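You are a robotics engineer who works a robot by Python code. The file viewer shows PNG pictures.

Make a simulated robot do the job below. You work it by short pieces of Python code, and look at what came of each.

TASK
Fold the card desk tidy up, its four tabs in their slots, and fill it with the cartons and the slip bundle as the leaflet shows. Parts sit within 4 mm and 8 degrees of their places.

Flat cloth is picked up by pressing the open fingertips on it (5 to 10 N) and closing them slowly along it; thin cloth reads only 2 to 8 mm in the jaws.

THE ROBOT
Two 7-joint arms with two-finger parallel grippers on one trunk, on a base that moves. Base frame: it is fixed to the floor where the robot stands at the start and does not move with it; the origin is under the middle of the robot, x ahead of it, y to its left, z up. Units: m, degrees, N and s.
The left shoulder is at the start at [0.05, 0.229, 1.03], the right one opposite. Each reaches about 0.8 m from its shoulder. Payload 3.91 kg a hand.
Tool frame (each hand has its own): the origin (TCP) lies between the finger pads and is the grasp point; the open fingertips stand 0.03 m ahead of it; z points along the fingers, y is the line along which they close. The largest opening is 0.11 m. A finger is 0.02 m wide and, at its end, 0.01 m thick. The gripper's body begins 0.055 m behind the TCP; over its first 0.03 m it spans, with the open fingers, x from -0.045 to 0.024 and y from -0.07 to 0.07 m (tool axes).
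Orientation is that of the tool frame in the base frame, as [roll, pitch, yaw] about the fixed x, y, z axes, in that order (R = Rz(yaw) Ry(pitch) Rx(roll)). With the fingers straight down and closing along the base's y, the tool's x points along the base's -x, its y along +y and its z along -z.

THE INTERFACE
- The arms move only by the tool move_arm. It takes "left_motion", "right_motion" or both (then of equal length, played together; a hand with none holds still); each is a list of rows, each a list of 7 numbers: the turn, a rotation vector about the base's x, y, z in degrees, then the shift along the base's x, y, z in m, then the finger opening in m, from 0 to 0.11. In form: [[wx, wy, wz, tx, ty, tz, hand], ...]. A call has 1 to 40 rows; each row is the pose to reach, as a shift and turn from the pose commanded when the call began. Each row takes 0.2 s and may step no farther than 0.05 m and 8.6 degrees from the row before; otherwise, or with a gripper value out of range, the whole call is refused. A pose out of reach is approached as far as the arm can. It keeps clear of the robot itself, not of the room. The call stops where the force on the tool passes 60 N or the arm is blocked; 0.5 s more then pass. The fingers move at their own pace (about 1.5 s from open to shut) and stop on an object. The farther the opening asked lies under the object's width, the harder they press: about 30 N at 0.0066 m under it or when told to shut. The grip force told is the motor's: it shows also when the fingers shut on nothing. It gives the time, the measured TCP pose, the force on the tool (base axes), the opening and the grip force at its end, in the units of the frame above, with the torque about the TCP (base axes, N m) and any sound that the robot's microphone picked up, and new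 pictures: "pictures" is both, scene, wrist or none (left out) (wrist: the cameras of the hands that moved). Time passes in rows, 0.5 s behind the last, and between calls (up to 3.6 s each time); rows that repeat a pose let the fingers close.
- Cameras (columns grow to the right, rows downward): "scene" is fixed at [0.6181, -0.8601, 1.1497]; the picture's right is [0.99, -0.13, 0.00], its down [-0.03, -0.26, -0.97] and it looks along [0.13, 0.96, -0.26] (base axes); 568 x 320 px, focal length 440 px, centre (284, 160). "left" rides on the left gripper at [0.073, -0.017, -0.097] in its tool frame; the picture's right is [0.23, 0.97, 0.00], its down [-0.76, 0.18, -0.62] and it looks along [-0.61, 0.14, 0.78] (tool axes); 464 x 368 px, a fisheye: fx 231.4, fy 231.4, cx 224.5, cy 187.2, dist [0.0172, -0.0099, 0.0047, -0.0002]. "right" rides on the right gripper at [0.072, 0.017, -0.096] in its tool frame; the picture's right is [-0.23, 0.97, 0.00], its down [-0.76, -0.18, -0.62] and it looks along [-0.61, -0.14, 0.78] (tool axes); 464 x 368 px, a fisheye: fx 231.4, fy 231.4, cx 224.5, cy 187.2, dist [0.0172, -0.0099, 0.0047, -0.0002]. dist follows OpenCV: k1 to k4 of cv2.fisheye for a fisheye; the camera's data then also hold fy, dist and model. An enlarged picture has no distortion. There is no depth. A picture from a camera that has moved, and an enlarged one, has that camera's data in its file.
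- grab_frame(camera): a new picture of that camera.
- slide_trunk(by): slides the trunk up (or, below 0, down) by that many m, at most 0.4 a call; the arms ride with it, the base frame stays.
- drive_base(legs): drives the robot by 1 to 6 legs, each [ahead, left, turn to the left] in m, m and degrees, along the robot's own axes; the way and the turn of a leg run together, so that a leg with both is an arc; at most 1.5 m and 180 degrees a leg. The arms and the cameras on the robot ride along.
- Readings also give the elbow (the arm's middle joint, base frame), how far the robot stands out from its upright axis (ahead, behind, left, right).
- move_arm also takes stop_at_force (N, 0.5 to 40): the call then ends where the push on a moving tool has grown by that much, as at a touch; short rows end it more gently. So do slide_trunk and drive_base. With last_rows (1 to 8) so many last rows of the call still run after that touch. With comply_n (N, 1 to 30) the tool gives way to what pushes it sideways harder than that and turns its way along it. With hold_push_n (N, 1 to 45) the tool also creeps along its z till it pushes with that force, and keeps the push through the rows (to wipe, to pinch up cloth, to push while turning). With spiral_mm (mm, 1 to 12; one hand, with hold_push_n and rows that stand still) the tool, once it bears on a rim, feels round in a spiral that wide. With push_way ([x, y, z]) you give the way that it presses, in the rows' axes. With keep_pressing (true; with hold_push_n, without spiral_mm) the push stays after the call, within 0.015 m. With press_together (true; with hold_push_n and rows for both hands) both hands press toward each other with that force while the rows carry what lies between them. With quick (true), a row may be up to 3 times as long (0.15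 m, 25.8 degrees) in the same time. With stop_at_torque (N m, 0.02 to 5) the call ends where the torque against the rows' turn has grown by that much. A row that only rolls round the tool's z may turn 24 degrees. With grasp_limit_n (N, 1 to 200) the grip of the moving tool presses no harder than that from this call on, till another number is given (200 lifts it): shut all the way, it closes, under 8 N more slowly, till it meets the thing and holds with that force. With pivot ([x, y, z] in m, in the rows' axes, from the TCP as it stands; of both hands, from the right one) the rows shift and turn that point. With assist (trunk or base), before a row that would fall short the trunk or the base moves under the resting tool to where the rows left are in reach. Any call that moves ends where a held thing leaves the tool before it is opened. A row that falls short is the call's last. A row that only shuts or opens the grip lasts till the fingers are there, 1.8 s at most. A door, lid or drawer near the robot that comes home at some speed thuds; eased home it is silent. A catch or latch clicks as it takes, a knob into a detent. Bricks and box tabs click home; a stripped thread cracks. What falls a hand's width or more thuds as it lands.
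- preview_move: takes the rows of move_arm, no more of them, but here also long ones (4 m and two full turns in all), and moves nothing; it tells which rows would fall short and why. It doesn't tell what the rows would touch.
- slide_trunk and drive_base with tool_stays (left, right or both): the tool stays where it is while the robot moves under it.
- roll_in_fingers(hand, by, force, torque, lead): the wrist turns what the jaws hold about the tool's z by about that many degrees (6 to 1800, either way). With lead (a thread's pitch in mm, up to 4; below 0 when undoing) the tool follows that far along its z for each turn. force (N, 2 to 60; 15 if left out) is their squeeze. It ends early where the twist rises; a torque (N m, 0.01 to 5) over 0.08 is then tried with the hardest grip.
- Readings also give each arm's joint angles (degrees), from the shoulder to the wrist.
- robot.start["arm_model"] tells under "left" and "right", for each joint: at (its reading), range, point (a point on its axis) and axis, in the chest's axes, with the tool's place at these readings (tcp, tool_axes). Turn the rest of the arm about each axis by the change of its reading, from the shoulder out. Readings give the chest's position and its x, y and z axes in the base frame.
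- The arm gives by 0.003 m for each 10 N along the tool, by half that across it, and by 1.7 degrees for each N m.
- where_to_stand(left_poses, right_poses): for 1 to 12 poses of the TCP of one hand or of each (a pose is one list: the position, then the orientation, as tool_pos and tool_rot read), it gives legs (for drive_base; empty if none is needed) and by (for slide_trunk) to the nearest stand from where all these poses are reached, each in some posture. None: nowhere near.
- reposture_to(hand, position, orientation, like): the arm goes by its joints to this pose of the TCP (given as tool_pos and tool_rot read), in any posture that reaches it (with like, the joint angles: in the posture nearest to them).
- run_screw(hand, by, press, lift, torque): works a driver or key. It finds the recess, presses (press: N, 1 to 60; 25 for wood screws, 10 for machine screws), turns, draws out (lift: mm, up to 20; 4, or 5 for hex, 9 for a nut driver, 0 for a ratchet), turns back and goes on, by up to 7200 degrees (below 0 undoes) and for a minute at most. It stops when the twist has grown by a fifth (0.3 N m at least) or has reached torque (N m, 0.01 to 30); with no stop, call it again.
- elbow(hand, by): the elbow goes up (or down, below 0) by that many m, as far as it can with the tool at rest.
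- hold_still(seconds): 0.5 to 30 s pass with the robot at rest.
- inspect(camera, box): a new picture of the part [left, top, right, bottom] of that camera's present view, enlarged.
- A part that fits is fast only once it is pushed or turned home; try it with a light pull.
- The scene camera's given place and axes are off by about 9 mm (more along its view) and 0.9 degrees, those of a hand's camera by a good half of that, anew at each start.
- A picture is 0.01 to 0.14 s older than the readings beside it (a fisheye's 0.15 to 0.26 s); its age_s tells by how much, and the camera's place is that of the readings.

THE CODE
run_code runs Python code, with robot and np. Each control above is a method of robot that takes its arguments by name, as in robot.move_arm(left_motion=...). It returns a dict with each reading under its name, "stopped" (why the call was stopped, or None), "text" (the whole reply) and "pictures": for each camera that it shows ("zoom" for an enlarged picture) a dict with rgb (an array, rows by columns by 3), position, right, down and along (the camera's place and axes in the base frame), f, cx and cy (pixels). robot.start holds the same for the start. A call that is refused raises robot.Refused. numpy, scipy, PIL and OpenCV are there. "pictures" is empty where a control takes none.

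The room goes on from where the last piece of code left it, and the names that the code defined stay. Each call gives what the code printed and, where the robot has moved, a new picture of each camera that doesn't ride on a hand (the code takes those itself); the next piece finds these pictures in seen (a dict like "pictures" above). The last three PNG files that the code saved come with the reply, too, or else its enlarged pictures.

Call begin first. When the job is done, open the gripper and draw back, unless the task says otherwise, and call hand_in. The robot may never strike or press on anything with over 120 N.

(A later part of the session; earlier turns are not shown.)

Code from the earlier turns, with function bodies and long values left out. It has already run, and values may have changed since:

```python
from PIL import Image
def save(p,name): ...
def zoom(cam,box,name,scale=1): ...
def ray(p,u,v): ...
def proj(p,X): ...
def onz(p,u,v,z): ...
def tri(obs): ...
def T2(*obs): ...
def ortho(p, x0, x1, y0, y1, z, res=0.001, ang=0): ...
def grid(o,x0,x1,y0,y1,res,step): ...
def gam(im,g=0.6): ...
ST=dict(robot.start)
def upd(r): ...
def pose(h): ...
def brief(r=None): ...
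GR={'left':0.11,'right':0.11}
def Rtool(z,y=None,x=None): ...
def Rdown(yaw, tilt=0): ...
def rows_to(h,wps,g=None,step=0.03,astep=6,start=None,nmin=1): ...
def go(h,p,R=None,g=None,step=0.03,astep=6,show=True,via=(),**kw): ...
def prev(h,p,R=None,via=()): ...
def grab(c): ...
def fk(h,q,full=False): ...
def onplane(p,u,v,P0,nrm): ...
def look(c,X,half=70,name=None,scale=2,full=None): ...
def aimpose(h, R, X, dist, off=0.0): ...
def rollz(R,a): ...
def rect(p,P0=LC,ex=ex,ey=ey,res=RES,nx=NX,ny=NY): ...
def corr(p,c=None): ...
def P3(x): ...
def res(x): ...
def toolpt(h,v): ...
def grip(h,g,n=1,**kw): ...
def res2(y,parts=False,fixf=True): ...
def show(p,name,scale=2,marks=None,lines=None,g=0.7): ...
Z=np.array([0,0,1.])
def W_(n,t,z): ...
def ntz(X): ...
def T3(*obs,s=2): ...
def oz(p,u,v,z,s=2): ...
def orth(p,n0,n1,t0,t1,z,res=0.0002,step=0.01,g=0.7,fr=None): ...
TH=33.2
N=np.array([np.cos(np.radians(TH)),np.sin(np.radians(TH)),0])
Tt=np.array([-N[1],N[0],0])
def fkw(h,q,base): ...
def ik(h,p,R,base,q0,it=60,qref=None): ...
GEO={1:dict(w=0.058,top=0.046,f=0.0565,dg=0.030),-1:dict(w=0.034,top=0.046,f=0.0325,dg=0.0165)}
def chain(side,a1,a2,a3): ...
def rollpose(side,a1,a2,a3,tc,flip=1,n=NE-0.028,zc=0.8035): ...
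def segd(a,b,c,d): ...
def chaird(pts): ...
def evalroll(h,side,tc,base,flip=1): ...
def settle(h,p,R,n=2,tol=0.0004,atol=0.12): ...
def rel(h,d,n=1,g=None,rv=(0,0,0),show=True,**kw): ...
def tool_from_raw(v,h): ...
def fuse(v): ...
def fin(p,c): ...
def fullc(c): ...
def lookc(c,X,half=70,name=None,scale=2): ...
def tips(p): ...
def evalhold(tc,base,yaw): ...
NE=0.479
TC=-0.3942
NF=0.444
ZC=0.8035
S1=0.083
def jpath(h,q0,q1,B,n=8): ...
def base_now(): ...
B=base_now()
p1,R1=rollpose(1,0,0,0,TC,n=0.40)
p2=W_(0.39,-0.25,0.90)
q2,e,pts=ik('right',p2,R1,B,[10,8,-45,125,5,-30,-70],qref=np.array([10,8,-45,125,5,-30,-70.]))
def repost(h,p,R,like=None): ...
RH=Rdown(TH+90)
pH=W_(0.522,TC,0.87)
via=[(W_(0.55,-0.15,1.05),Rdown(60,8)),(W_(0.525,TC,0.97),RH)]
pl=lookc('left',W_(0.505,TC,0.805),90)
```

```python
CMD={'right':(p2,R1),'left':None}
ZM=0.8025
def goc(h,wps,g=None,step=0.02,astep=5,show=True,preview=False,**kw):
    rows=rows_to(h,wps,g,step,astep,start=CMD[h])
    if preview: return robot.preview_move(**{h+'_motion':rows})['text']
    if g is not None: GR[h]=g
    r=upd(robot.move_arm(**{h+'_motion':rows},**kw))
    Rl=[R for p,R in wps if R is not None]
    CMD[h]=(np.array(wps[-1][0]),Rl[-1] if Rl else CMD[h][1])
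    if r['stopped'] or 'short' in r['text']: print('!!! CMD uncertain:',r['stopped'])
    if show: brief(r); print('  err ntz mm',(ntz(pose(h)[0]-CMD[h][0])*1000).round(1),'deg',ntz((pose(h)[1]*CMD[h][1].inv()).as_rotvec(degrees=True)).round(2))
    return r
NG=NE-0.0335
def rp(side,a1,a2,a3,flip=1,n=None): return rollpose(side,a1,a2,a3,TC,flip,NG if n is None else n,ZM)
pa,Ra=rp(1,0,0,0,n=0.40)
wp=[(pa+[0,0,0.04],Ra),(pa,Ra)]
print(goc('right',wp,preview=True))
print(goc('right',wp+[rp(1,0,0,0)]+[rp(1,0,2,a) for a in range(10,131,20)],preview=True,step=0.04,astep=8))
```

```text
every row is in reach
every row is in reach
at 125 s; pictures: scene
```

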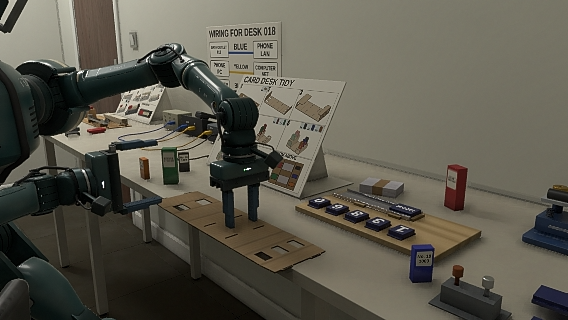

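```python
goc('right',wp,g=0.04)
upd(robot.hold_still(seconds=0.5))
def cardlines(side,a1,a2,a3,th=0.0015,n=None):
    P,d=chain(side,a1,a2,a3); P=np.vstack([[0,0],P]); out=[]
    for i in range(4):
        u=P[i+1]-P[i]; u/=np.linalg.norm(u); m=np.array([-u[1],u[0]])*th
        n0=NF if n is None else n; n1=n0+(0.003 if i==3 else 0)
        out.append(np.array([W_(nn,TC+q[0],ZM+q[1]) for nn,q in((n0,P[i]+m),(n1,P[i+1]+m),(n1,P[i+1]-m),(n0,P[i]-m),(n0,P[i]+m))]))
    return out
pr=lookc('right',W_(NF,TC+0.19,ZM),70)
show(pr,'a.png',marks=tips(pr)); show(pr,'b.png',lines=cardlines(1,0,0,0))
```

```text
t 127.9 stopped None
  left [ 0.653  -0.043   0.8339] [-179.9   -0.1  -57. ] F [-1.9  2.2 12. ] M [0.02 0.09 0.01] w 0.0449 g 0.0 
     q [ 106.3   10.  -123.1   63.   -60.8   72.1    6.6] elb [0.5119 0.2077 1.1043]
  right [0.4329 0.0706 0.8025] [-90.   -0.2 -56.6] F [ 0.3 -0.8  0.9] M [-0.01 -0.02  0.  ] w 0.0404 g 0.0 
     q [  57.4   21.1 -111.2  121.1  -49.5  -56.7   10.6] elb [ 0.259  -0.3307  0.8603]
   ["right joints allow a turn about the tool's z of: [220.0, -220.0]"]
  err ntz mm [ 0.9 -0.8  0. ] deg [-0.2 -0.   0.2]
at 128 s; pictures: scene, a.png, b.png
```

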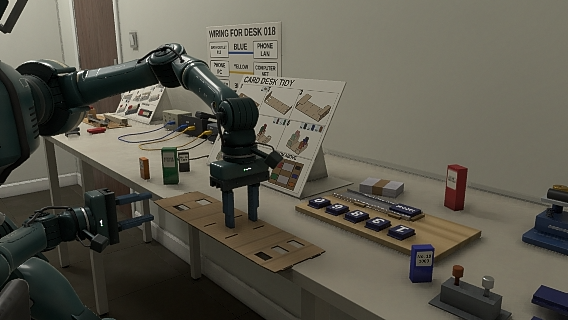

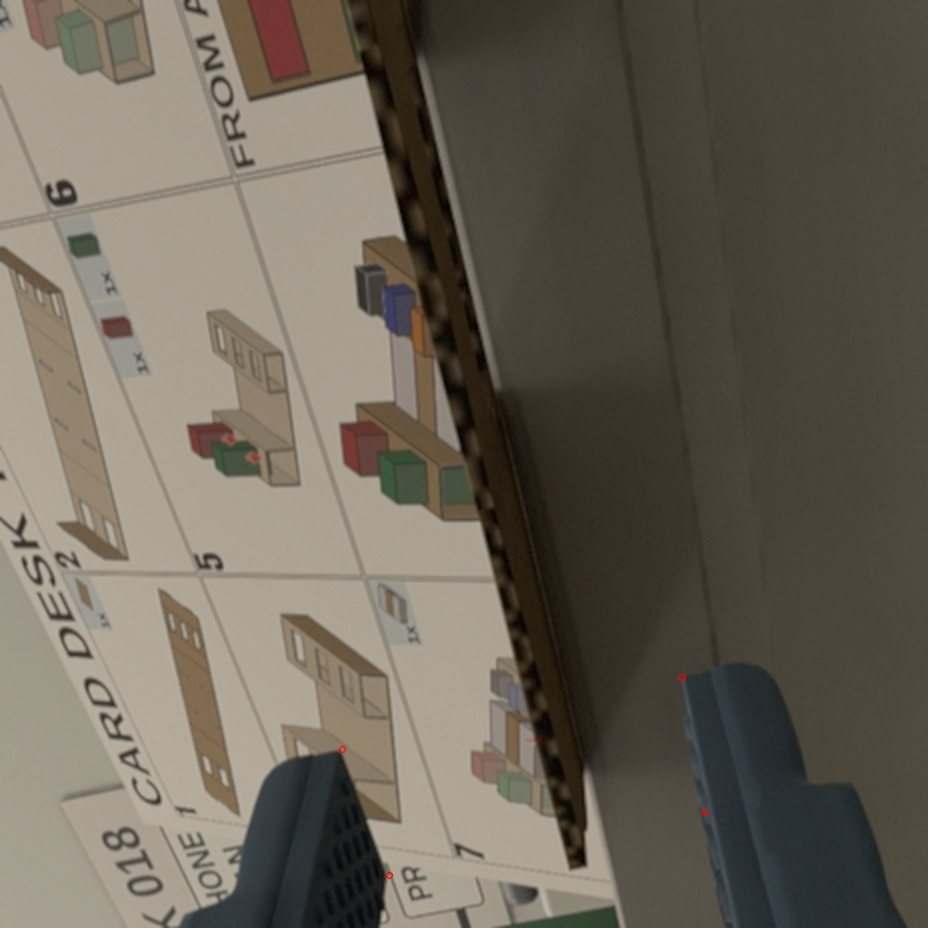

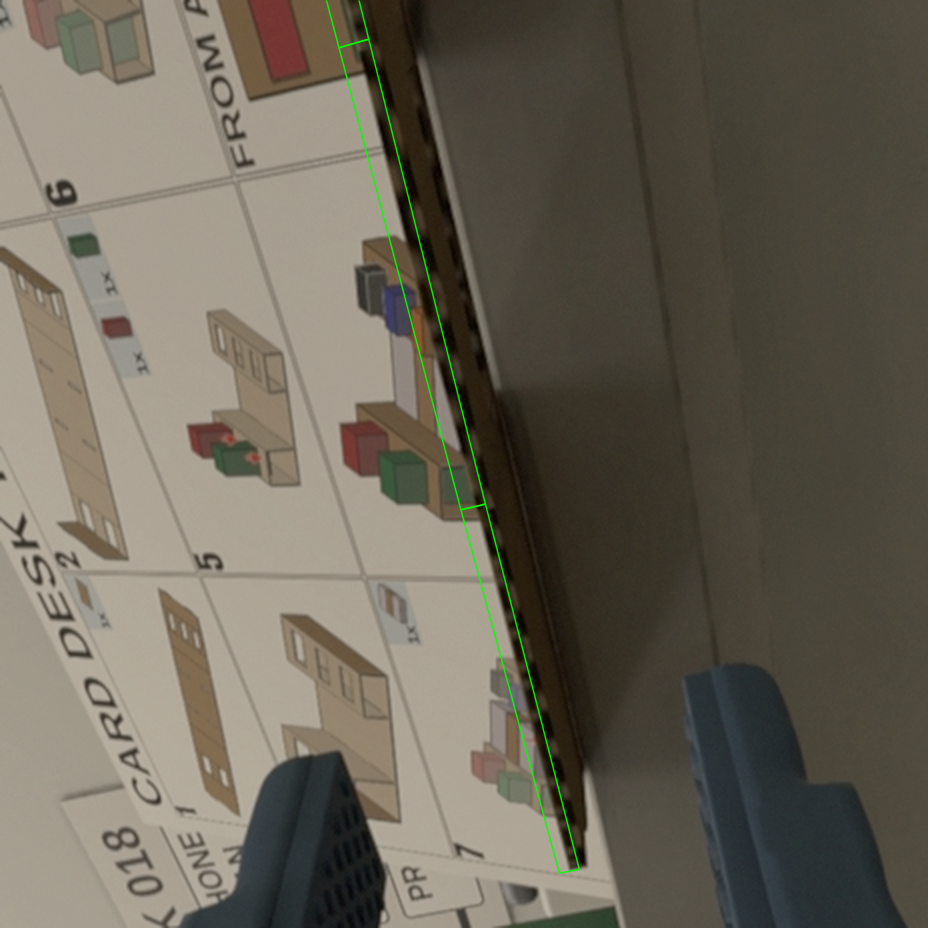

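```python
ZM=0.8018
goc('right',[rp(1,0,0,0,n=0.435)],g=0.016,step=0.008,show=False)
goc('right',[rp(1,0,0,0)],step=0.003)
upd(robot.hold_still(seconds=0.5))
pr=lookc('right',W_(NF+0.02,TC+0.2,ZM),50)
show(pr,'a.png',marks=tips(pr))
ps=lookc('scene',W_(NF+0.02,TC+0.2,ZM),(48,27),'b.png')
```

```text
t 131.7 stopped None
  left [ 0.653  -0.043   0.8339] [-179.9   -0.1  -57. ] F [-1.3  0.8 12.5] M [ 0.    0.09 -0.06] w 0.0449 g 0.3 
     q [ 106.3   10.  -123.1   63.   -60.8   72.1    6.6] elb [0.5119 0.2077 1.1043]
  right [0.4704 0.0947 0.8016] [-89.9  -0.4 -56.5] F [ 0.6 -0.4 -0.1] M [ 0.02 -0.01  0.  ] w 0.0153 g 0.0 
     q [  57.9   15.2 -107.8  113.   -46.2  -53.3   11.3] elb [ 0.2755 -0.3023  0.8627]
   ["right joints allow a turn about the tool's z of: [200.0, -230.0]"]
  err ntz mm [-0.  -1.1 -0.2] deg [-0.4 -0.1  0.3]
at 132 s; pictures: scene, a.png, b.png
```

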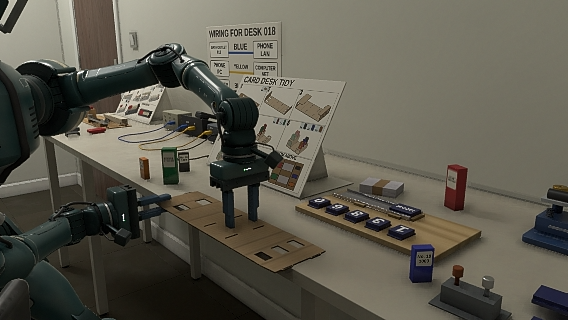

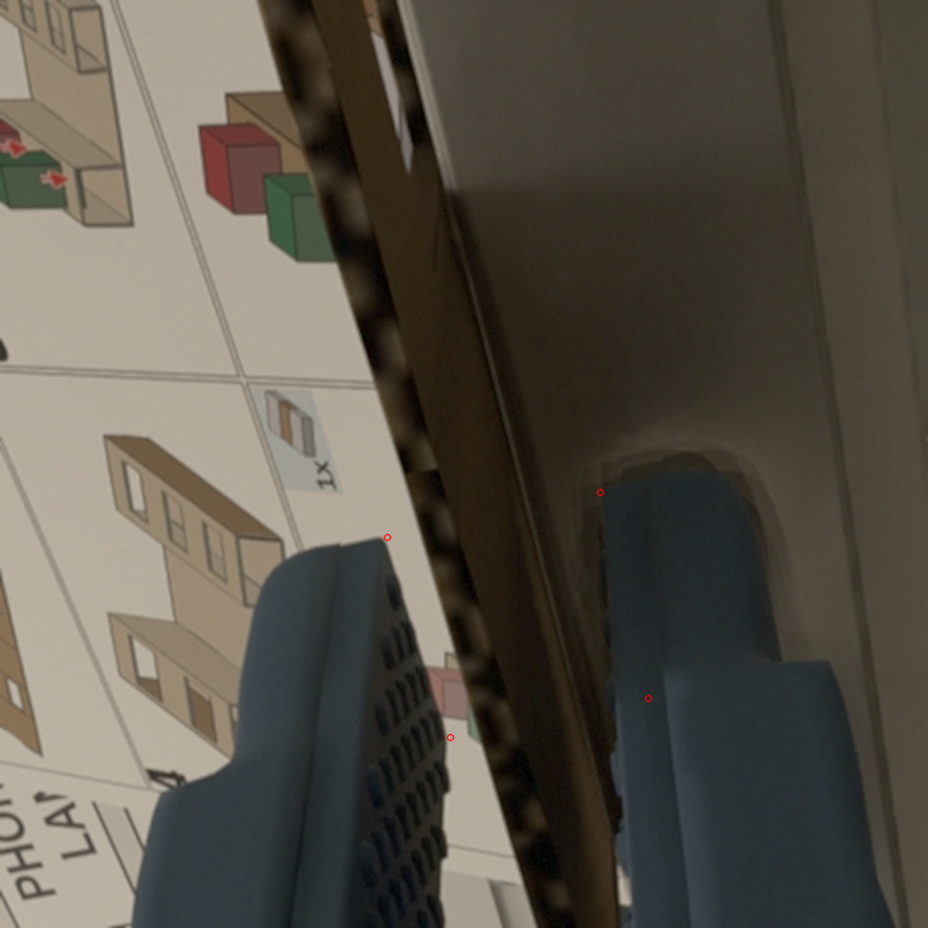

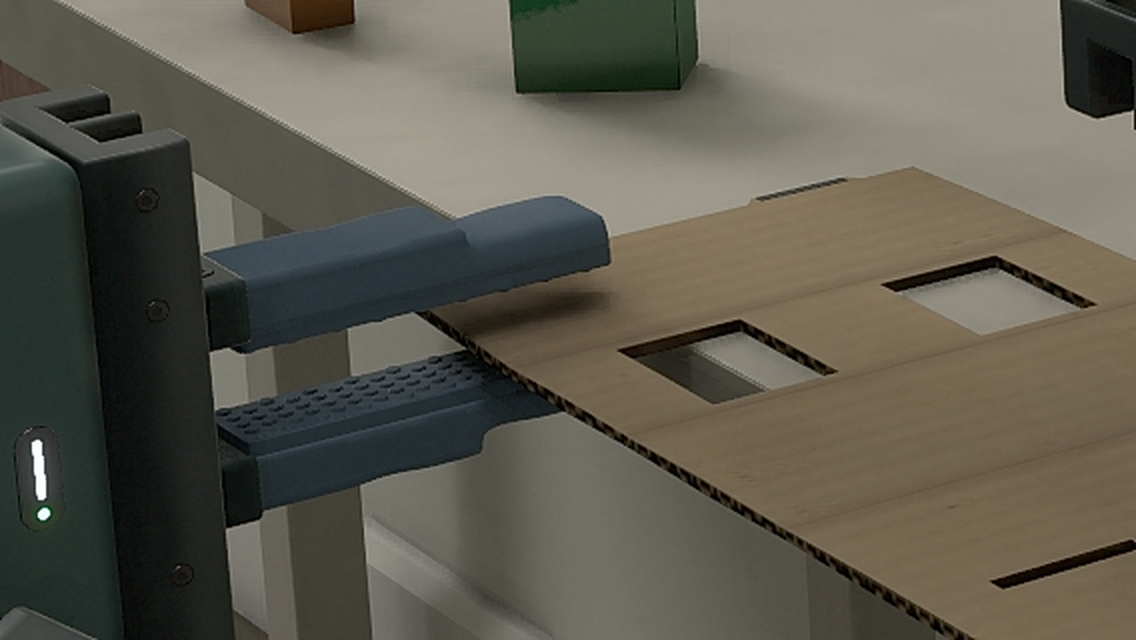

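```python
def on_n(p,u,v,n=None,s=2):
    return ntz(onplane(p,(u+.5)/s-.5,(v+.5)/s-.5,(NF if n is None else n)*N,N))-[0,TC,0]
print('crease3 top/bot',on_n(pr,405,473),on_n(pr,439,468),'inner',on_n(pr,258,5),on_n(pr,312,0),'tool',ntz(pr['tool'][0])-[0,TC,0])
r=grip('right',0.0); brief(r)
r=upd(robot.hold_still(seconds=0.6)); print(r['right_mean force'],r['left_mean force'],r['right_moment'])
```

```text
crease3 top/bot [0.444  0.1876 0.8023] [0.444  0.1877 0.8003] inner [0.444  0.1609 0.8029] [0.444  0.1613 0.8001] tool [0.4455 0.2171 0.802 ]
t 133.1 stopped None
  left [ 0.653  -0.0431  0.8339] [-179.9   -0.1  -57. ] F [ 0.1  1.1 11.5] M [ 0.03  0.06 -0.06] w 0.0449 g 0.1 
     q [ 106.3   10.  -123.1   63.   -60.8   72.1    6.6] elb [0.5119 0.2077 1.1043]
  right [0.4699 0.0946 0.8014] [-89.9  -0.4 -56.5] F [-1.9 -0.7  0.1] M [-0.03  0.04 -0.01] w 0.0024 g 30.1 
     q [  57.9   15.2 -107.8  113.   -46.3  -53.4   11.2] elb [ 0.2755 -0.3023  0.8627]
   ["right joints allow a turn about the tool's z of: [200.0, -230.0]"]
[-1.26, -0.12, 0.02] [-1.09, 1.63, 12.36] [-0.01, 0.05, 0.01]
at 134 s; pictures: scene
```

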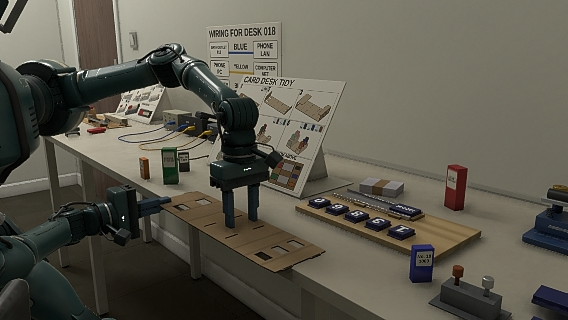

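```python
def apath(side,A0,A1,flip=1,d=4.0,off=(0,0,0)):
    A0=np.array(A0,float);A1=np.array(A1,float)
    n=int(np.ceil(max(np.abs(A1-A0).max(),abs((A1-A0).sum()))/d)); out=[]
    for i in range(1,n+1):
        p,R=rp(side,*(A0+(A1-A0)*i/n),flip=flip); out.append((p+W_(*off),R))
    return out
def fm():
    r=upd(robot.hold_still(seconds=0.6))
    print('   R F ntz',ntz(r['right_mean force']).round(2),'M ntz',ntz(r['right_moment']).round(3),'| L F',ntz(r['left_mean force']).round(2),'M',ntz(r['left_moment']).round(2),'w',r['right_gripper_width'],[l for l in r['text'].split('\n') if 'sound' in l or 'hear' in l])
goc('right',apath(1,(0,0,0),(3,15,5),d=2.5),show=False); fm()
goc('right',apath(1,(3,15,5),(4,20,45),d=4)); fm()
pr=lookc('right',W_(NF,TC+0.17,ZM+0.01),70)
show(pr,'a.png',lines=cardlines(1,4,20,45))
```

```text
R F ntz [-2.1   2.15  0.84] M ntz [-0.033 -0.014 -0.05 ] | L F [ 0.64  1.15 11.7 ] M [ 0.04  0.07 -0.05] w 0.0024 []
t 139.4 stopped None
  left [ 0.6533 -0.0433  0.8339] [-179.9   -0.2  -57. ] F [ 0.3  1.4 11.1] M [-0.01  0.1   0.03] w 0.0449 g 0.3 
     q [ 106.2   10.  -123.1   63.   -60.9   72.     6.6] elb [0.5119 0.2077 1.1043]
  right [0.4816 0.0758 0.8524] [-89.3  68.5 -56.1] F [-1.2  1.   1.4] M [-0.09 -0.02 -0.02] w 0.0024 g 29.6 
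     q [ 44.9  20.3 -85.9 119.2 -33.  -41.3  55.2] elb [ 0.2297 -0.3104  0.8184]
   ["right joints allow a turn about the tool's z of: [140.0, -300.0]"]
  err ntz mm [-1.   0.3 -0.2] deg [-0.5  -0.26  0.05]
   R F ntz [-1.12  1.72  1.08] M ntz [-0.053  0.047 -0.01 ] | L F [ 0.78  0.97 11.66] M [ 0.09  0.11 -0.02] w 0.0024 []
at 140 s; pictures: scene, a.png
```

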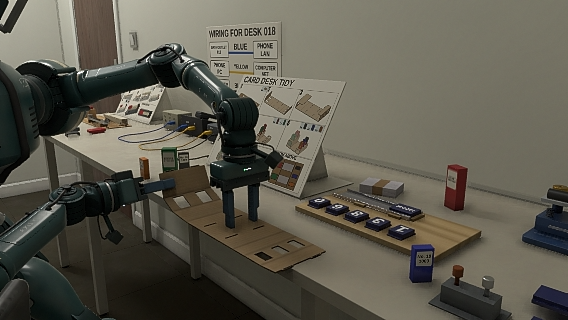

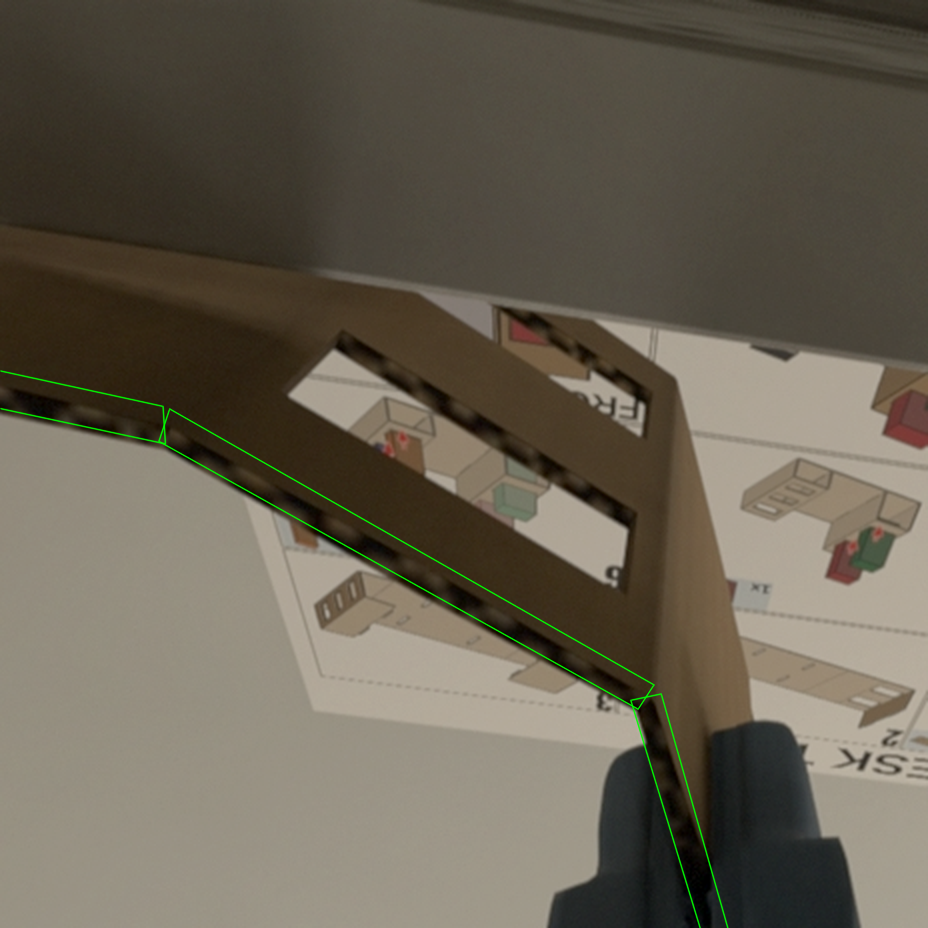

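```python
goc('right',apath(1,(4,20,45),(3,16,90),d=4),show=False); fm()
print(goc('right',apath(1,(3,16,90),(3,16,115),d=4),preview=True))
goc('right',apath(1,(3,16,90),(3,16,115),d=4)); fm()
pr=lookc('right',W_(NF,TC+0.17,ZM+0.02),70)
show(pr,'a.png',lines=cardlines(1,3,16,115,th=0.0012))
```

```text
R F ntz [-1.48  0.24  0.75] M ntz [-0.07   0.022 -0.03 ] | L F [ 0.58  1.02 11.99] M [ 0.06  0.08 -0.05] w 0.0024 []
every row is in reach
t 144.9 stopped None
  left [ 0.6534 -0.0434  0.8339] [-179.9   -0.3  -57. ] F [ 0.1  1.  11.1] M [ 0.02  0.04 -0.02] w 0.0449 g 0.0 
     q [ 106.2   10.  -123.1   63.   -60.9   72.     6.6] elb [0.5093 0.2073 1.105 ]
  right [0.4995 0.0518 0.8416] [ 89.6  46.4 122.7] F [1.8 1.1 0.8] M [-0.08  0.06  0.04] w 0.0024 g 30.5 
     q [ 25.5  18.8 -65.  116.8 -17.8 -27.1  90.7] elb [ 0.1576 -0.2822  0.7656]
   ["right joints allow a turn about the tool's z of: [100.0, -360.0]"]
  err ntz mm [0.8 0.5 0.2] deg [-0.4  -0.28 -0.21]
   R F ntz [0.77 0.62 1.  ] M ntz [-0.029  0.102  0.03 ] | L F [ 0.21  0.64 11.95] M [ 0.04  0.09 -0.02] w 0.0024 []
at 146 s; pictures: scene, a.png
```

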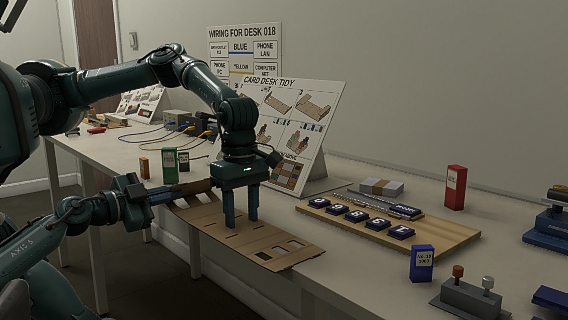

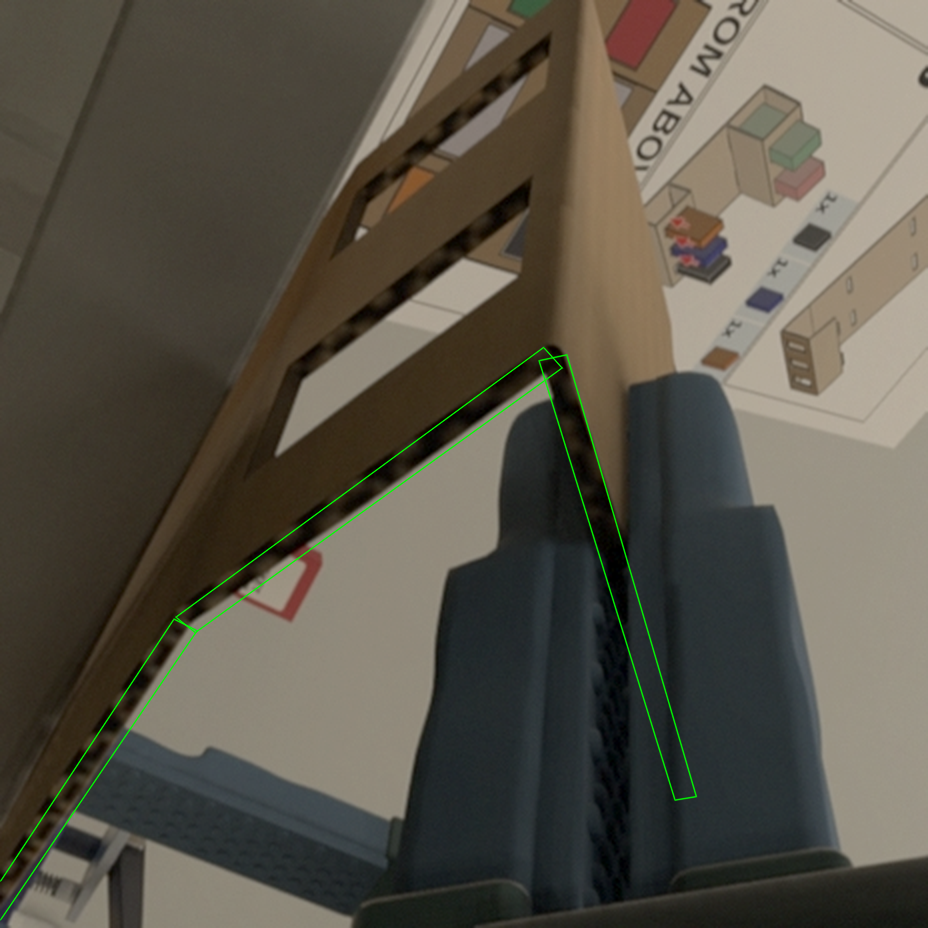

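```python
goc('right',apath(1,(3,16,115),(2,12,88),d=4),show=False); fm()
goc('right',apath(1,(2,12,88),(0.5,4,84),d=2.5),show=False); fm()
grip('right',0.012); 
pr=lookc('right',W_(NF,TC+0.17,ZM+0.02),70)
show(pr,'a.png',lines=cardlines(1,0.5,4,84,th=0.0012))
grip('right',0.035); fm()
pr=lookc('right',W_(NF,TC+0.17,ZM+0.02),70)
show(pr,'b.png',lines=cardlines(1,0.5,4,84,th=0.0012))
```

```text
R F ntz [-0.77  0.42  0.16] M ntz [-0.008 -0.067  0.04 ] | L F [ 0.7   0.27 12.14] M [ 0.04  0.09 -0.07] w 0.0024 []
   R F ntz [-0.92  0.73 -0.09] M ntz [0.014 0.039 0.01 ] | L F [ 0.95  0.35 12.  ] M [ 0.06  0.08 -0.09] w 0.0024 []
   R F ntz [-0.04 -0.23  0.04] M ntz [-0.008  0.005  0.   ] | L F [ 0.64  0.61 11.71] M [ 0.07  0.04 -0.06] w 0.0352 []
at 153 s; pictures: scene, a.png, b.png
```

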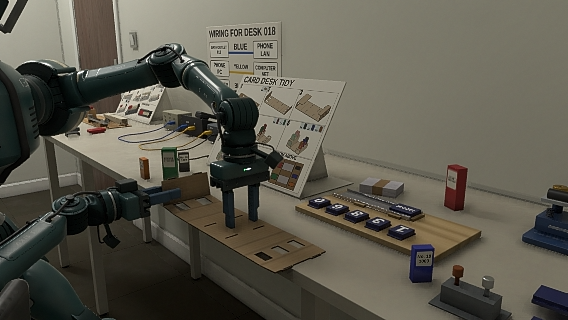

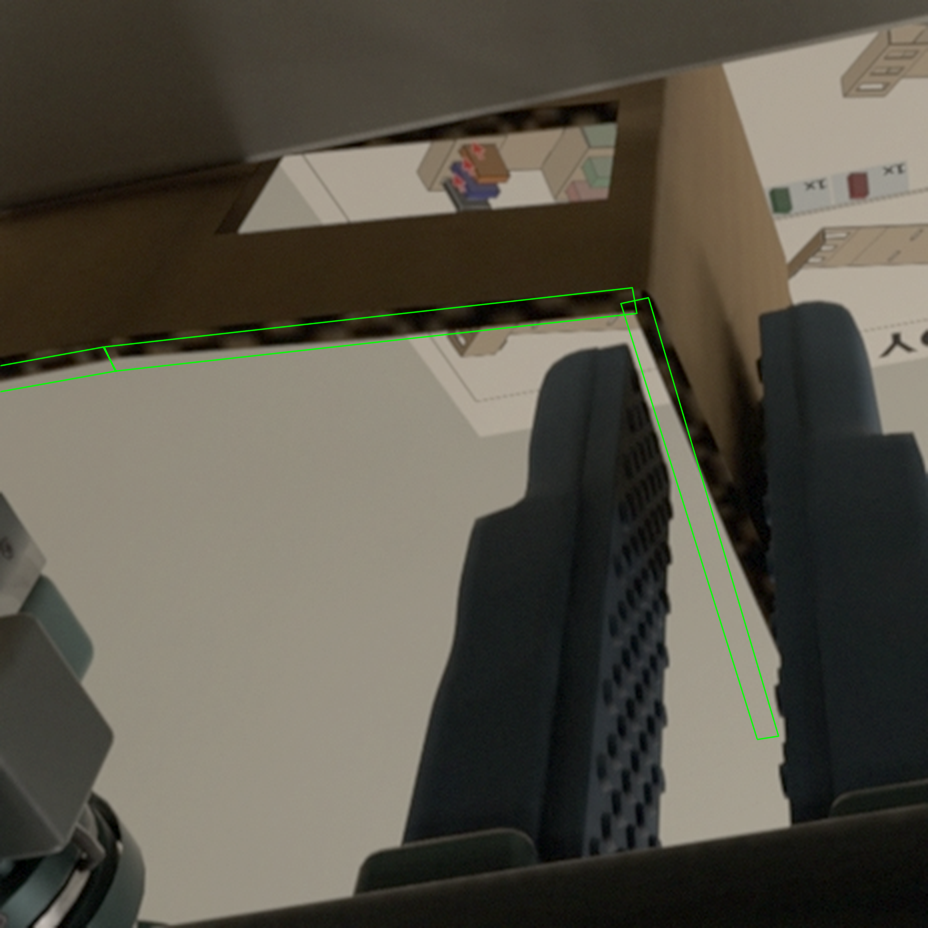

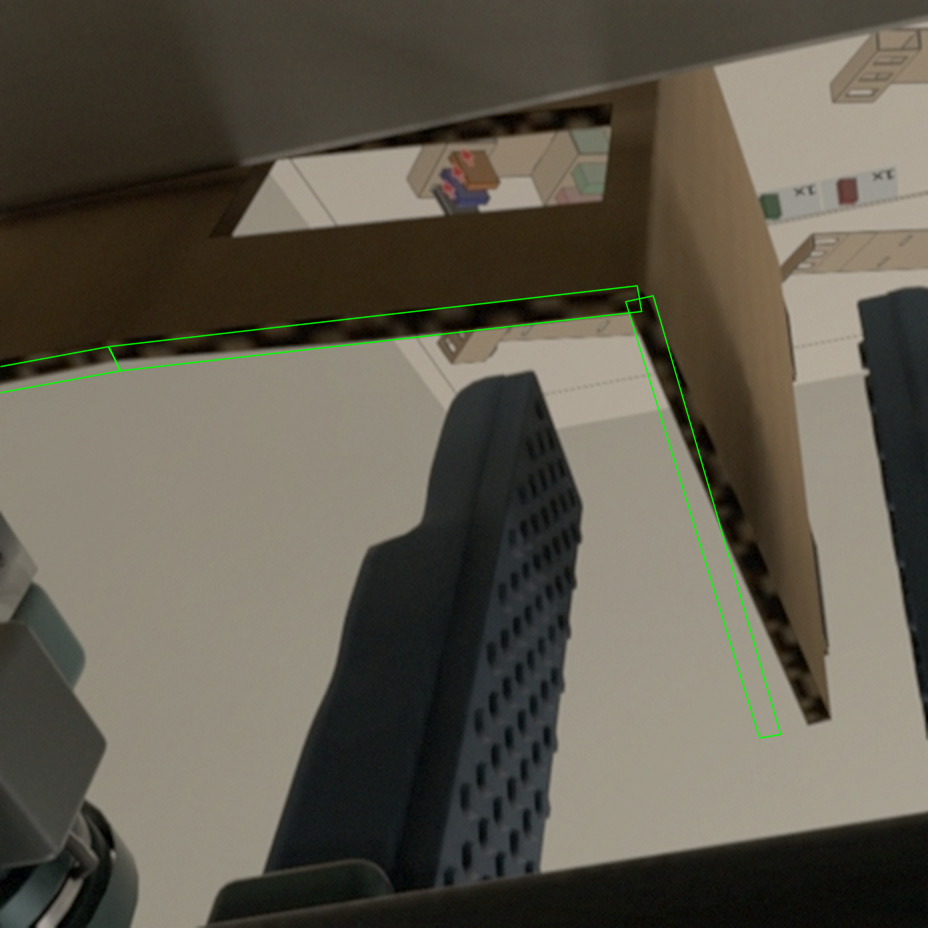

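```python
def angs(side,pts):
    pts=np.array([[side*S1,ZM]]+[p[1:] for p in pts]); d=np.diff(pts,axis=0)
    A=np.degrees(np.unwrap(np.arctan2(d[:,1],side*d[:,0]))); return np.diff(np.r_[0,A]).round(1),np.linalg.norm(d,axis=1).round(4)
P=[on_n(pr,112,351),on_n(pr,641,302),on_n(pr,819,720,NF+0.003)]; print(P,angs(1,P))
goc('right',[rp(1,0,5,78)],show=False)
grip('right',0.0); fm()
goc('right',apath(1,(0,5,78),(3,15,90),d=3)+apath(1,(3,15,90),(3,14,129),d=4)); fm()
goc('right',apath(1,(3,14,129),(2,11,92),d=4)+apath(1,(2,11,92),(0,3,90),d=3),show=False); fm()
grip('right',0.03); fm()
pr=lookc('right',W_(NF,TC+0.17,ZM+0.02),70)
show(pr,'b.png',lines=cardlines(1,0,3,90,th=0.0012))
```

```text
[array([0.444 , 0.1412, 0.8016]), array([0.444 , 0.1869, 0.8063]), array([0.447 , 0.1941, 0.8611])] (array([-0.2,  6. , 76.8]), array([0.0582, 0.046 , 0.0553]))
   R F ntz [0.03 0.01 0.33] M ntz [ 0.    0.   -0.05] | L F [ 0.49  0.86 11.77] M [ 0.04  0.06 -0.04] w 0.0021 []
t 158.8 stopped None
  left [ 0.6539 -0.0446  0.8332] [-179.9   -0.3  -56.9] F [ 0.6 -1.4 12.4] M [0.01 0.07 0.05] w 0.0449 g 0.2 
     q [ 106.2   10.  -123.1   63.   -60.8   72.     6.7] elb [0.5109 0.2061 1.1035]
  right [0.5002 0.047  0.8345] [ 89.8  34.2 122.9] F [0.9 2.  1.6] M [ 0.03 -0.06 -0.03] w 0.0021 g 30.4 
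     q [ 22.8  18.  -62.3 115.9 -14.4 -25.1  97.5] elb [ 0.1491 -0.2704  0.7547]
   ["right joints allow a turn about the tool's z of: [100.0, -360.0]"]
  err ntz mm [-1.2 -0.4 -0.6] deg [-0.2  -0.17 -0.19]
   R F ntz [0.51 0.84 0.53] M ntz [-0.038 -0.095  0.   ] | L F [ 0.59  0.22 11.73] M [0.02 0.06 0.08] w 0.0021 []
   R F ntz [-0.4  -0.42  0.2 ] M ntz [0.005 0.08  0.01 ] | L F [ 0.17  0.82 11.59] M [0.05 0.06 0.03] w 0.0021 []
   R F ntz [ 0.35  0.31 -0.1 ] M ntz [-0.005 -0.044  0.02 ] | L F [ 0.31  0.3  12.04] M [0.06 0.07 0.03] w 0.0304 []
at 165 s; pictures: scene, b.png
```

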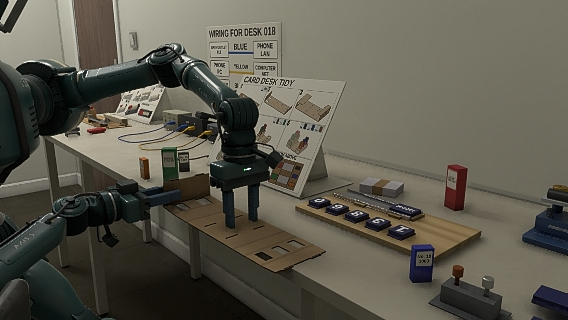

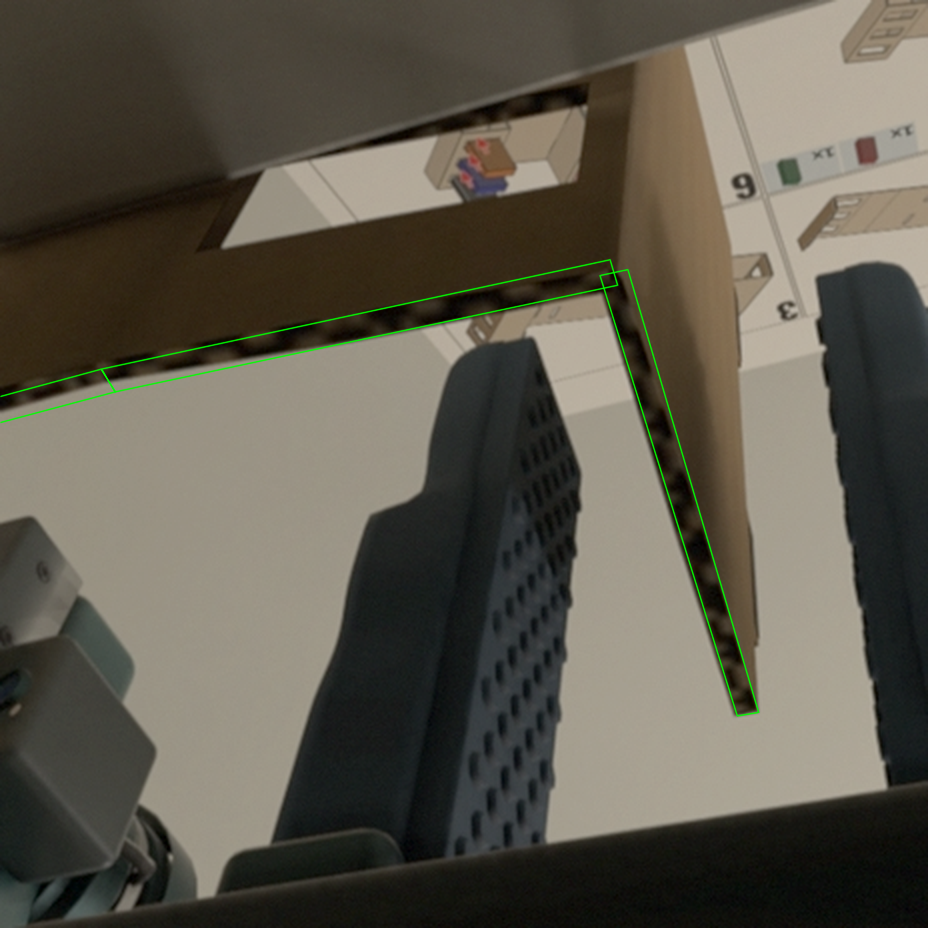

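```python
goc('right',[rp(1,0,3,90,n=0.395)],step=0.012,show=False)
B=base_now()
pb,Rb_=rp(-1,0,0,0,n=0.40)
for q0 in([20,15,-20,75,0,20,140],[45,35,-60,65,30,20,130],[66,32,-93,60,41,27,123],[90,20,-120,60,60,27,123]):
    for P_,R__ in((pb,Rb_),rp(-1,0,0,0),rp(-1,3,15,129)):
        q,e,pts=ik('right',P_,R__,B,q0,qref=np.array(q0,float)); print(q.round(0),round(e,4),pts[3].round(2),pts[5].round(2),round(chaird(pts),3))
    print()
pm=W_(0.395,TC,0.82)
print(goc('right',[(pm,CMD['right'][1]),(pb,Rb_)],preview=True))
```

```text
[ 47.  34. -56.  67. -20.  29. 163.] 0.0 [ 0.19 -0.37  0.85] [ 0.49 -0.37  0.8 ] 0.092
[ 51.  26. -58.  58. -21.  30. 163.] 0.0 [ 0.23 -0.35  0.86] [ 0.53 -0.34  0.8 ] 0.117
[ 40.  22. -37.  71. -61.  29.  43.] 0.0 [ 0.21 -0.32  0.82] [ 0.51 -0.31  0.83] 0.116

[ 59.  38. -80.  67.  16.  29. 141.] 0.0 [ 0.21 -0.4   0.9 ] [ 0.49 -0.37  0.8 ] 0.083
[ 62.  29. -81.  58.  16.  30. 142.] 0.0 [ 0.24 -0.37  0.9 ] [ 0.53 -0.34  0.8 ] 0.106
[ 48.  29. -54.  71. -33.  22.  28.] 0.0 [ 0.21 -0.36  0.85] [ 0.51 -0.31  0.83] 0.128

[ 68.  38. -97.  67.  39.  33. 128.] 0.0 [ 0.22 -0.4   0.93] [ 0.49 -0.37  0.8 ] 0.08
[ 69.  30. -97.  58.  38.  33. 130.] 0.0 [ 0.26 -0.37  0.93] [ 0.53 -0.34  0.8 ] 0.103
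[ 52.  31. -63.  71. -16.  20.  16.] 0.0 [ 0.22 -0.37  0.87] [ 0.51 -0.31  0.83] 0.121

[  80.   35. -119.   67.   62.   40.  117.] 0.0 [ 0.24 -0.4   0.97] [ 0.49 -0.37  0.8 ] 0.08
[  79.   27. -118.   58.   62.   40.  120.] 0.0 [ 0.28 -0.37  0.96] [ 0.53 -0.34  0.8 ] 0.104
[ 57.  33. -73.  71.   5.  20.   2.] 0.0 [ 0.22 -0.38  0.89] [ 0.51 -0.31  0.83] 0.115

every row is in reach
at 166 s; pictures: scene
```

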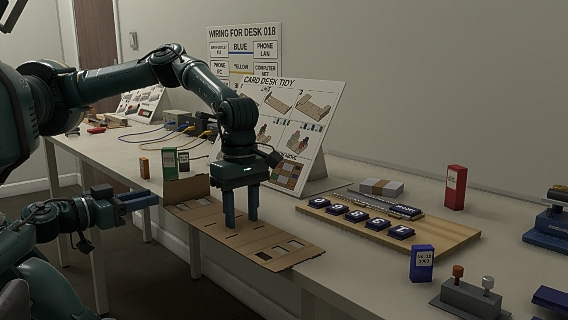

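```python
def clear():
    p,R,pts,_=fkw('right',ST['right_joint angles'],base_now()); print('  chair clearance',round(chaird(pts),3),'elbow',pts[3].round(2),'wrist',pts[5].round(2))
goc('right',[(W_(0.40,TC,0.82),Rtool(N,x=-Z))],g=0.03); clear()
pb,Rb_=rp(-1,0,0,0,n=0.405)
print(goc('right',[(W_(0.40,TC-0.1,0.81),Rtool(N,x=Tt-Z)),(pb,Rb_),rp(-1,0,0,0)]+apath(-1,(0,0,0),(3,15,129),d=8),preview=True,step=0.04,astep=8))
goc('right',[(W_(0.40,TC-0.1,0.81),Rtool(N,x=Tt-Z))]); clear()
```

```text
t 169.6 stopped None
  left [ 0.6539 -0.0446  0.8332] [-179.9   -0.3  -56.9] F [-0.5 -0.2 12.3] M [0.01 0.11 0.01] w 0.0449 g 0.1 
     q [ 106.2   10.  -123.1   63.   -60.9   72.     6.7] elb [0.5083 0.2066 1.1061]
  right [ 0.5512 -0.1115  0.82  ] [-81.4  89.9 -48. ] F [ 0.2 -0.2  0.2] M [ 0.03 -0.03  0.02] w 0.0304 g 0.1 
     q [ 35.7  39.3 -61.5 106.1 -31.2  -2.6  80.5] elb [ 0.143  -0.3837  0.8318]
   ["right joints allow a turn about the tool's z of: [230.0, -320.0]"]
  err ntz mm [ 0.2 -0.9  0. ] deg [-0.1  -0.02  0.2 ]
  chair clearance 0.12 elbow [ 0.14 -0.38  0.83] wrist [ 0.39 -0.22  0.82]
every row is in reach
t 172.0 stopped None
  left [ 0.6539 -0.0446  0.8332] [-179.9   -0.3  -57. ] F [ 1.3  1.3 11.6] M [-0.01  0.1   0.  ] w 0.0449 g 0.2 
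     q [ 106.2   10.  -123.1   63.   -60.9   72.     6.7] elb [0.5083 0.2066 1.1061]
  right [ 0.6056 -0.1925  0.8099] [ 89.7  45.5 122.7] F [ 0.5 -0.4  0.5] M [-0.01  0.01 -0.01] w 0.0304 g 0.1 
     q [ 43.1  39.5 -61.7  87.6  -6.6  13.6 106.3] elb [ 0.165  -0.3883  0.8538]
   ["right joints allow a turn about the tool's z of: [120.0, -320.0]"]
  err ntz mm [ 1.3  1.5 -0.1] deg [-0.5  -0.21 -0.29]
  chair clearance 0.124 elbow [ 0.16 -0.39  0.85] wrist [ 0.45 -0.3   0.81]
at 172 s; pictures: scene
```

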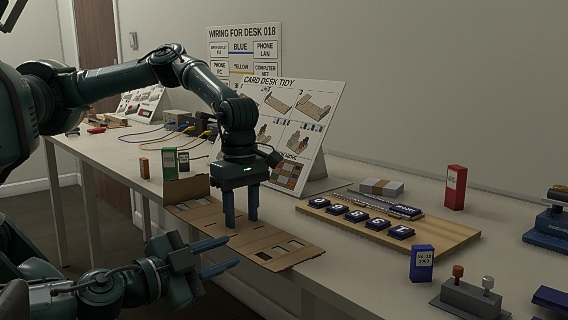

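```python
goc('right',[(pb,Rb_)],step=0.015); clear(); fm()
pr=lookc('right',W_(NF,TC-0.15,ZM),70)
show(pr,'a.png',lines=cardlines(-1,0,0,0,th=0.0012),marks=tips(pr))
pl=lookc('left',W_(0.505,TC-0.02,0.805),90)
Image.fromarray(orth(pl,0.42,0.58,-0.49,-0.29,0.803)).save('b.png')
```

```text
t 174.2 stopped None
  left [ 0.6539 -0.0446  0.8332] [-179.9   -0.3  -57. ] F [ 0.5  0.4 11.9] M [-0.02  0.13  0.03] w 0.0449 g 0.1 
     q [ 106.3   10.  -123.    63.   -60.8   72.     6.7] elb [0.5082 0.2058 1.1055]
  right [ 0.6534 -0.2592  0.8027] [ 90.    0.2 123.1] F [0.4 0.  0.9] M [0.02 0.   0.02] w 0.0304 g 0.1 
     q [ 56.1  36.3 -73.7  66.1   6.8  28.3 146.9] elb [ 0.2068 -0.3882  0.8883]
   ["right joints allow a turn about the tool's z of: [50.0, -360.0]"]
  err ntz mm [-0.2 -1.   0.9] deg [-0.2  0.  -0.1]
  chair clearance 0.086 elbow [ 0.21 -0.39  0.89] wrist [ 0.49 -0.36  0.8 ]
   R F ntz [ 0.17 -0.12  0.09] M ntz [ 0.005  0.008 -0.02 ] | L F [ 0.21  0.18 12.07] M [ 0.04  0.07 -0.01] w 0.0304 []
at 175 s; pictures: scene, a.png, b.png
```

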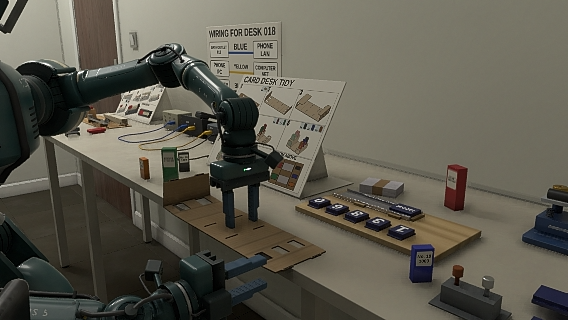

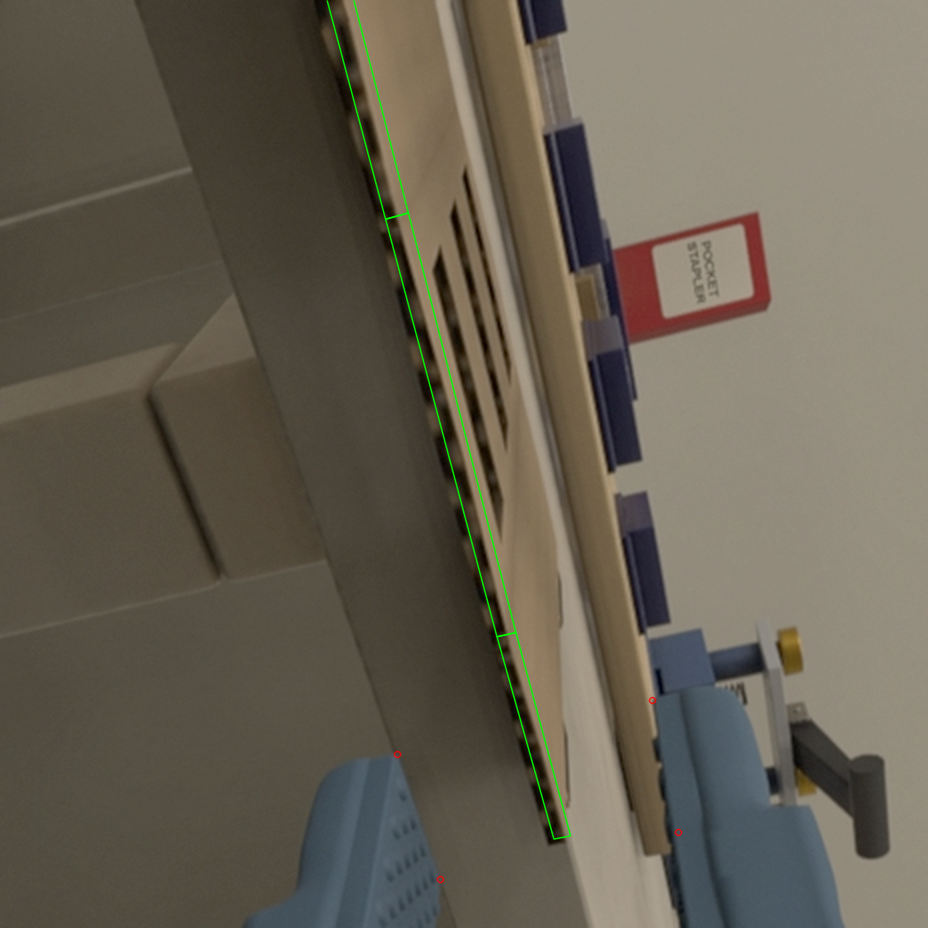

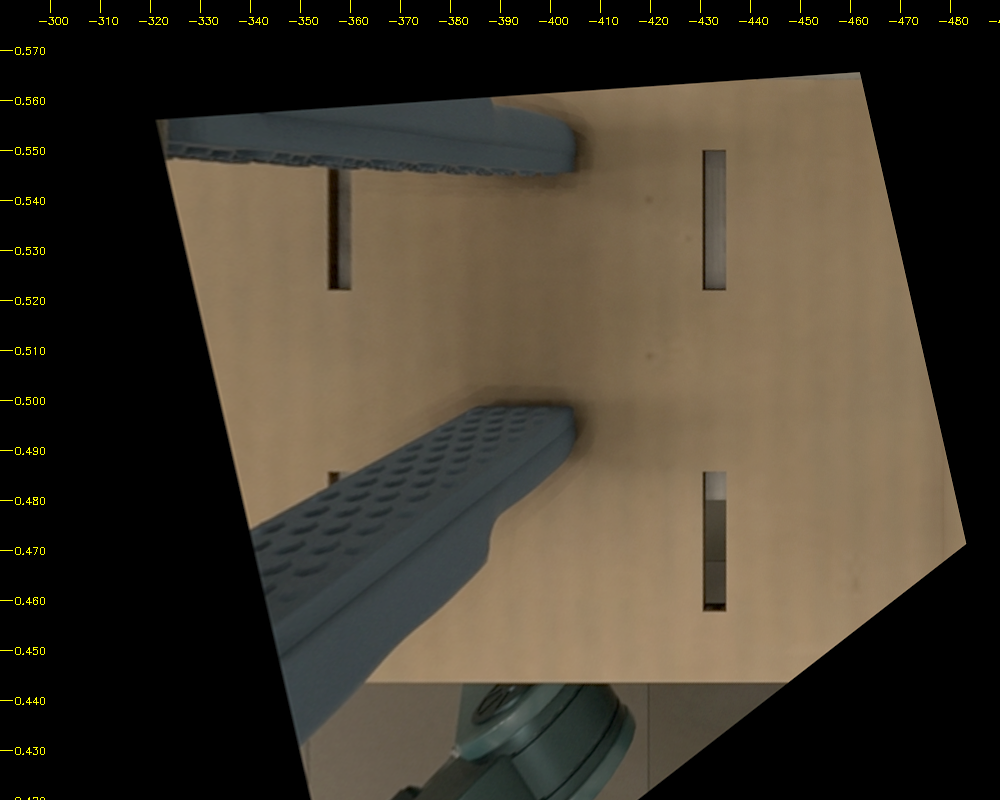

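```python
TC=-0.3946; ZM=0.8014
GEO[-1]['dg']=0.0255
goc('right',[rp(-1,0,0,0,n=0.405)],g=0.018,show=False)
goc('right',[rp(-1,0,0,0,n=0.435)],step=0.008,show=False)
goc('right',[rp(-1,0,0,0)],step=0.003,show=False); fm()
grip('right',0.0); fm()
goc('right',apath(-1,(0,0,0),(4,15,5),d=2.5),show=False); fm()
goc('right',apath(-1,(4,15,5),(4,18,90),d=4)); fm(); clear()
pr=lookc('right',W_(NF,TC-0.15,ZM+0.02),70)
show(pr,'a.png',lines=cardlines(-1,4,18,90,th=0.0012))
```

```text
R F ntz [-0.06 -0.51 -0.36] M ntz [ 0.02  -0.025  0.03 ] | L F [ 0.17  0.08 11.72] M [ 0.03  0.08 -0.02] w 0.0182 []
   R F ntz [-0.79  0.65  0.37] M ntz [0.055 0.012 0.01 ] | L F [ 0.68  0.04 11.67] M [0.07 0.05 0.01] w 0.0023 []
   R F ntz [ 1.08 -0.6   0.26] M ntz [ 0.041  0.045 -0.03 ] | L F [-0.08  0.43 11.36] M [ 0.03  0.06 -0.06] w 0.0023 []
t 188.8 stopped None
  left [ 0.6539 -0.0446  0.8332] [-179.9   -0.3  -57. ] F [ 0.7  0.2 11.9] M [ 0.02  0.09 -0.03] w 0.0449 g 0.0 
     q [ 106.3   10.  -123.    63.   -60.8   72.     6.7] elb [0.5082 0.2058 1.1055]
  right [ 0.6708 -0.2124  0.8439] [-89.9  68.1 -56.7] F [-0.2  0.7  1. ] M [-0.05  0.15 -0.02] w 0.0023 g 29.8 
     q [ 50.4  30.5 -56.8  72.6 -31.7  20.7  64.9] elb [ 0.2167 -0.3682  0.861 ]
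   ["right joints allow a turn about the tool's z of: [170.0, -260.0]"]
  err ntz mm [-0.5 -0.4 -0.7] deg [ 0.1  -0.04  0.01]
   R F ntz [-0.26  0.39  0.09] M ntz [ 0.088  0.098 -0.05 ] | L F [ 0.07 -0.11 11.67] M [0.02 0.05 0.03] w 0.0023 []
  chair clearance 0.12 elbow [ 0.22 -0.37  0.86] wrist [ 0.51 -0.32  0.84]
at 189 s; pictures: scene, a.png
```

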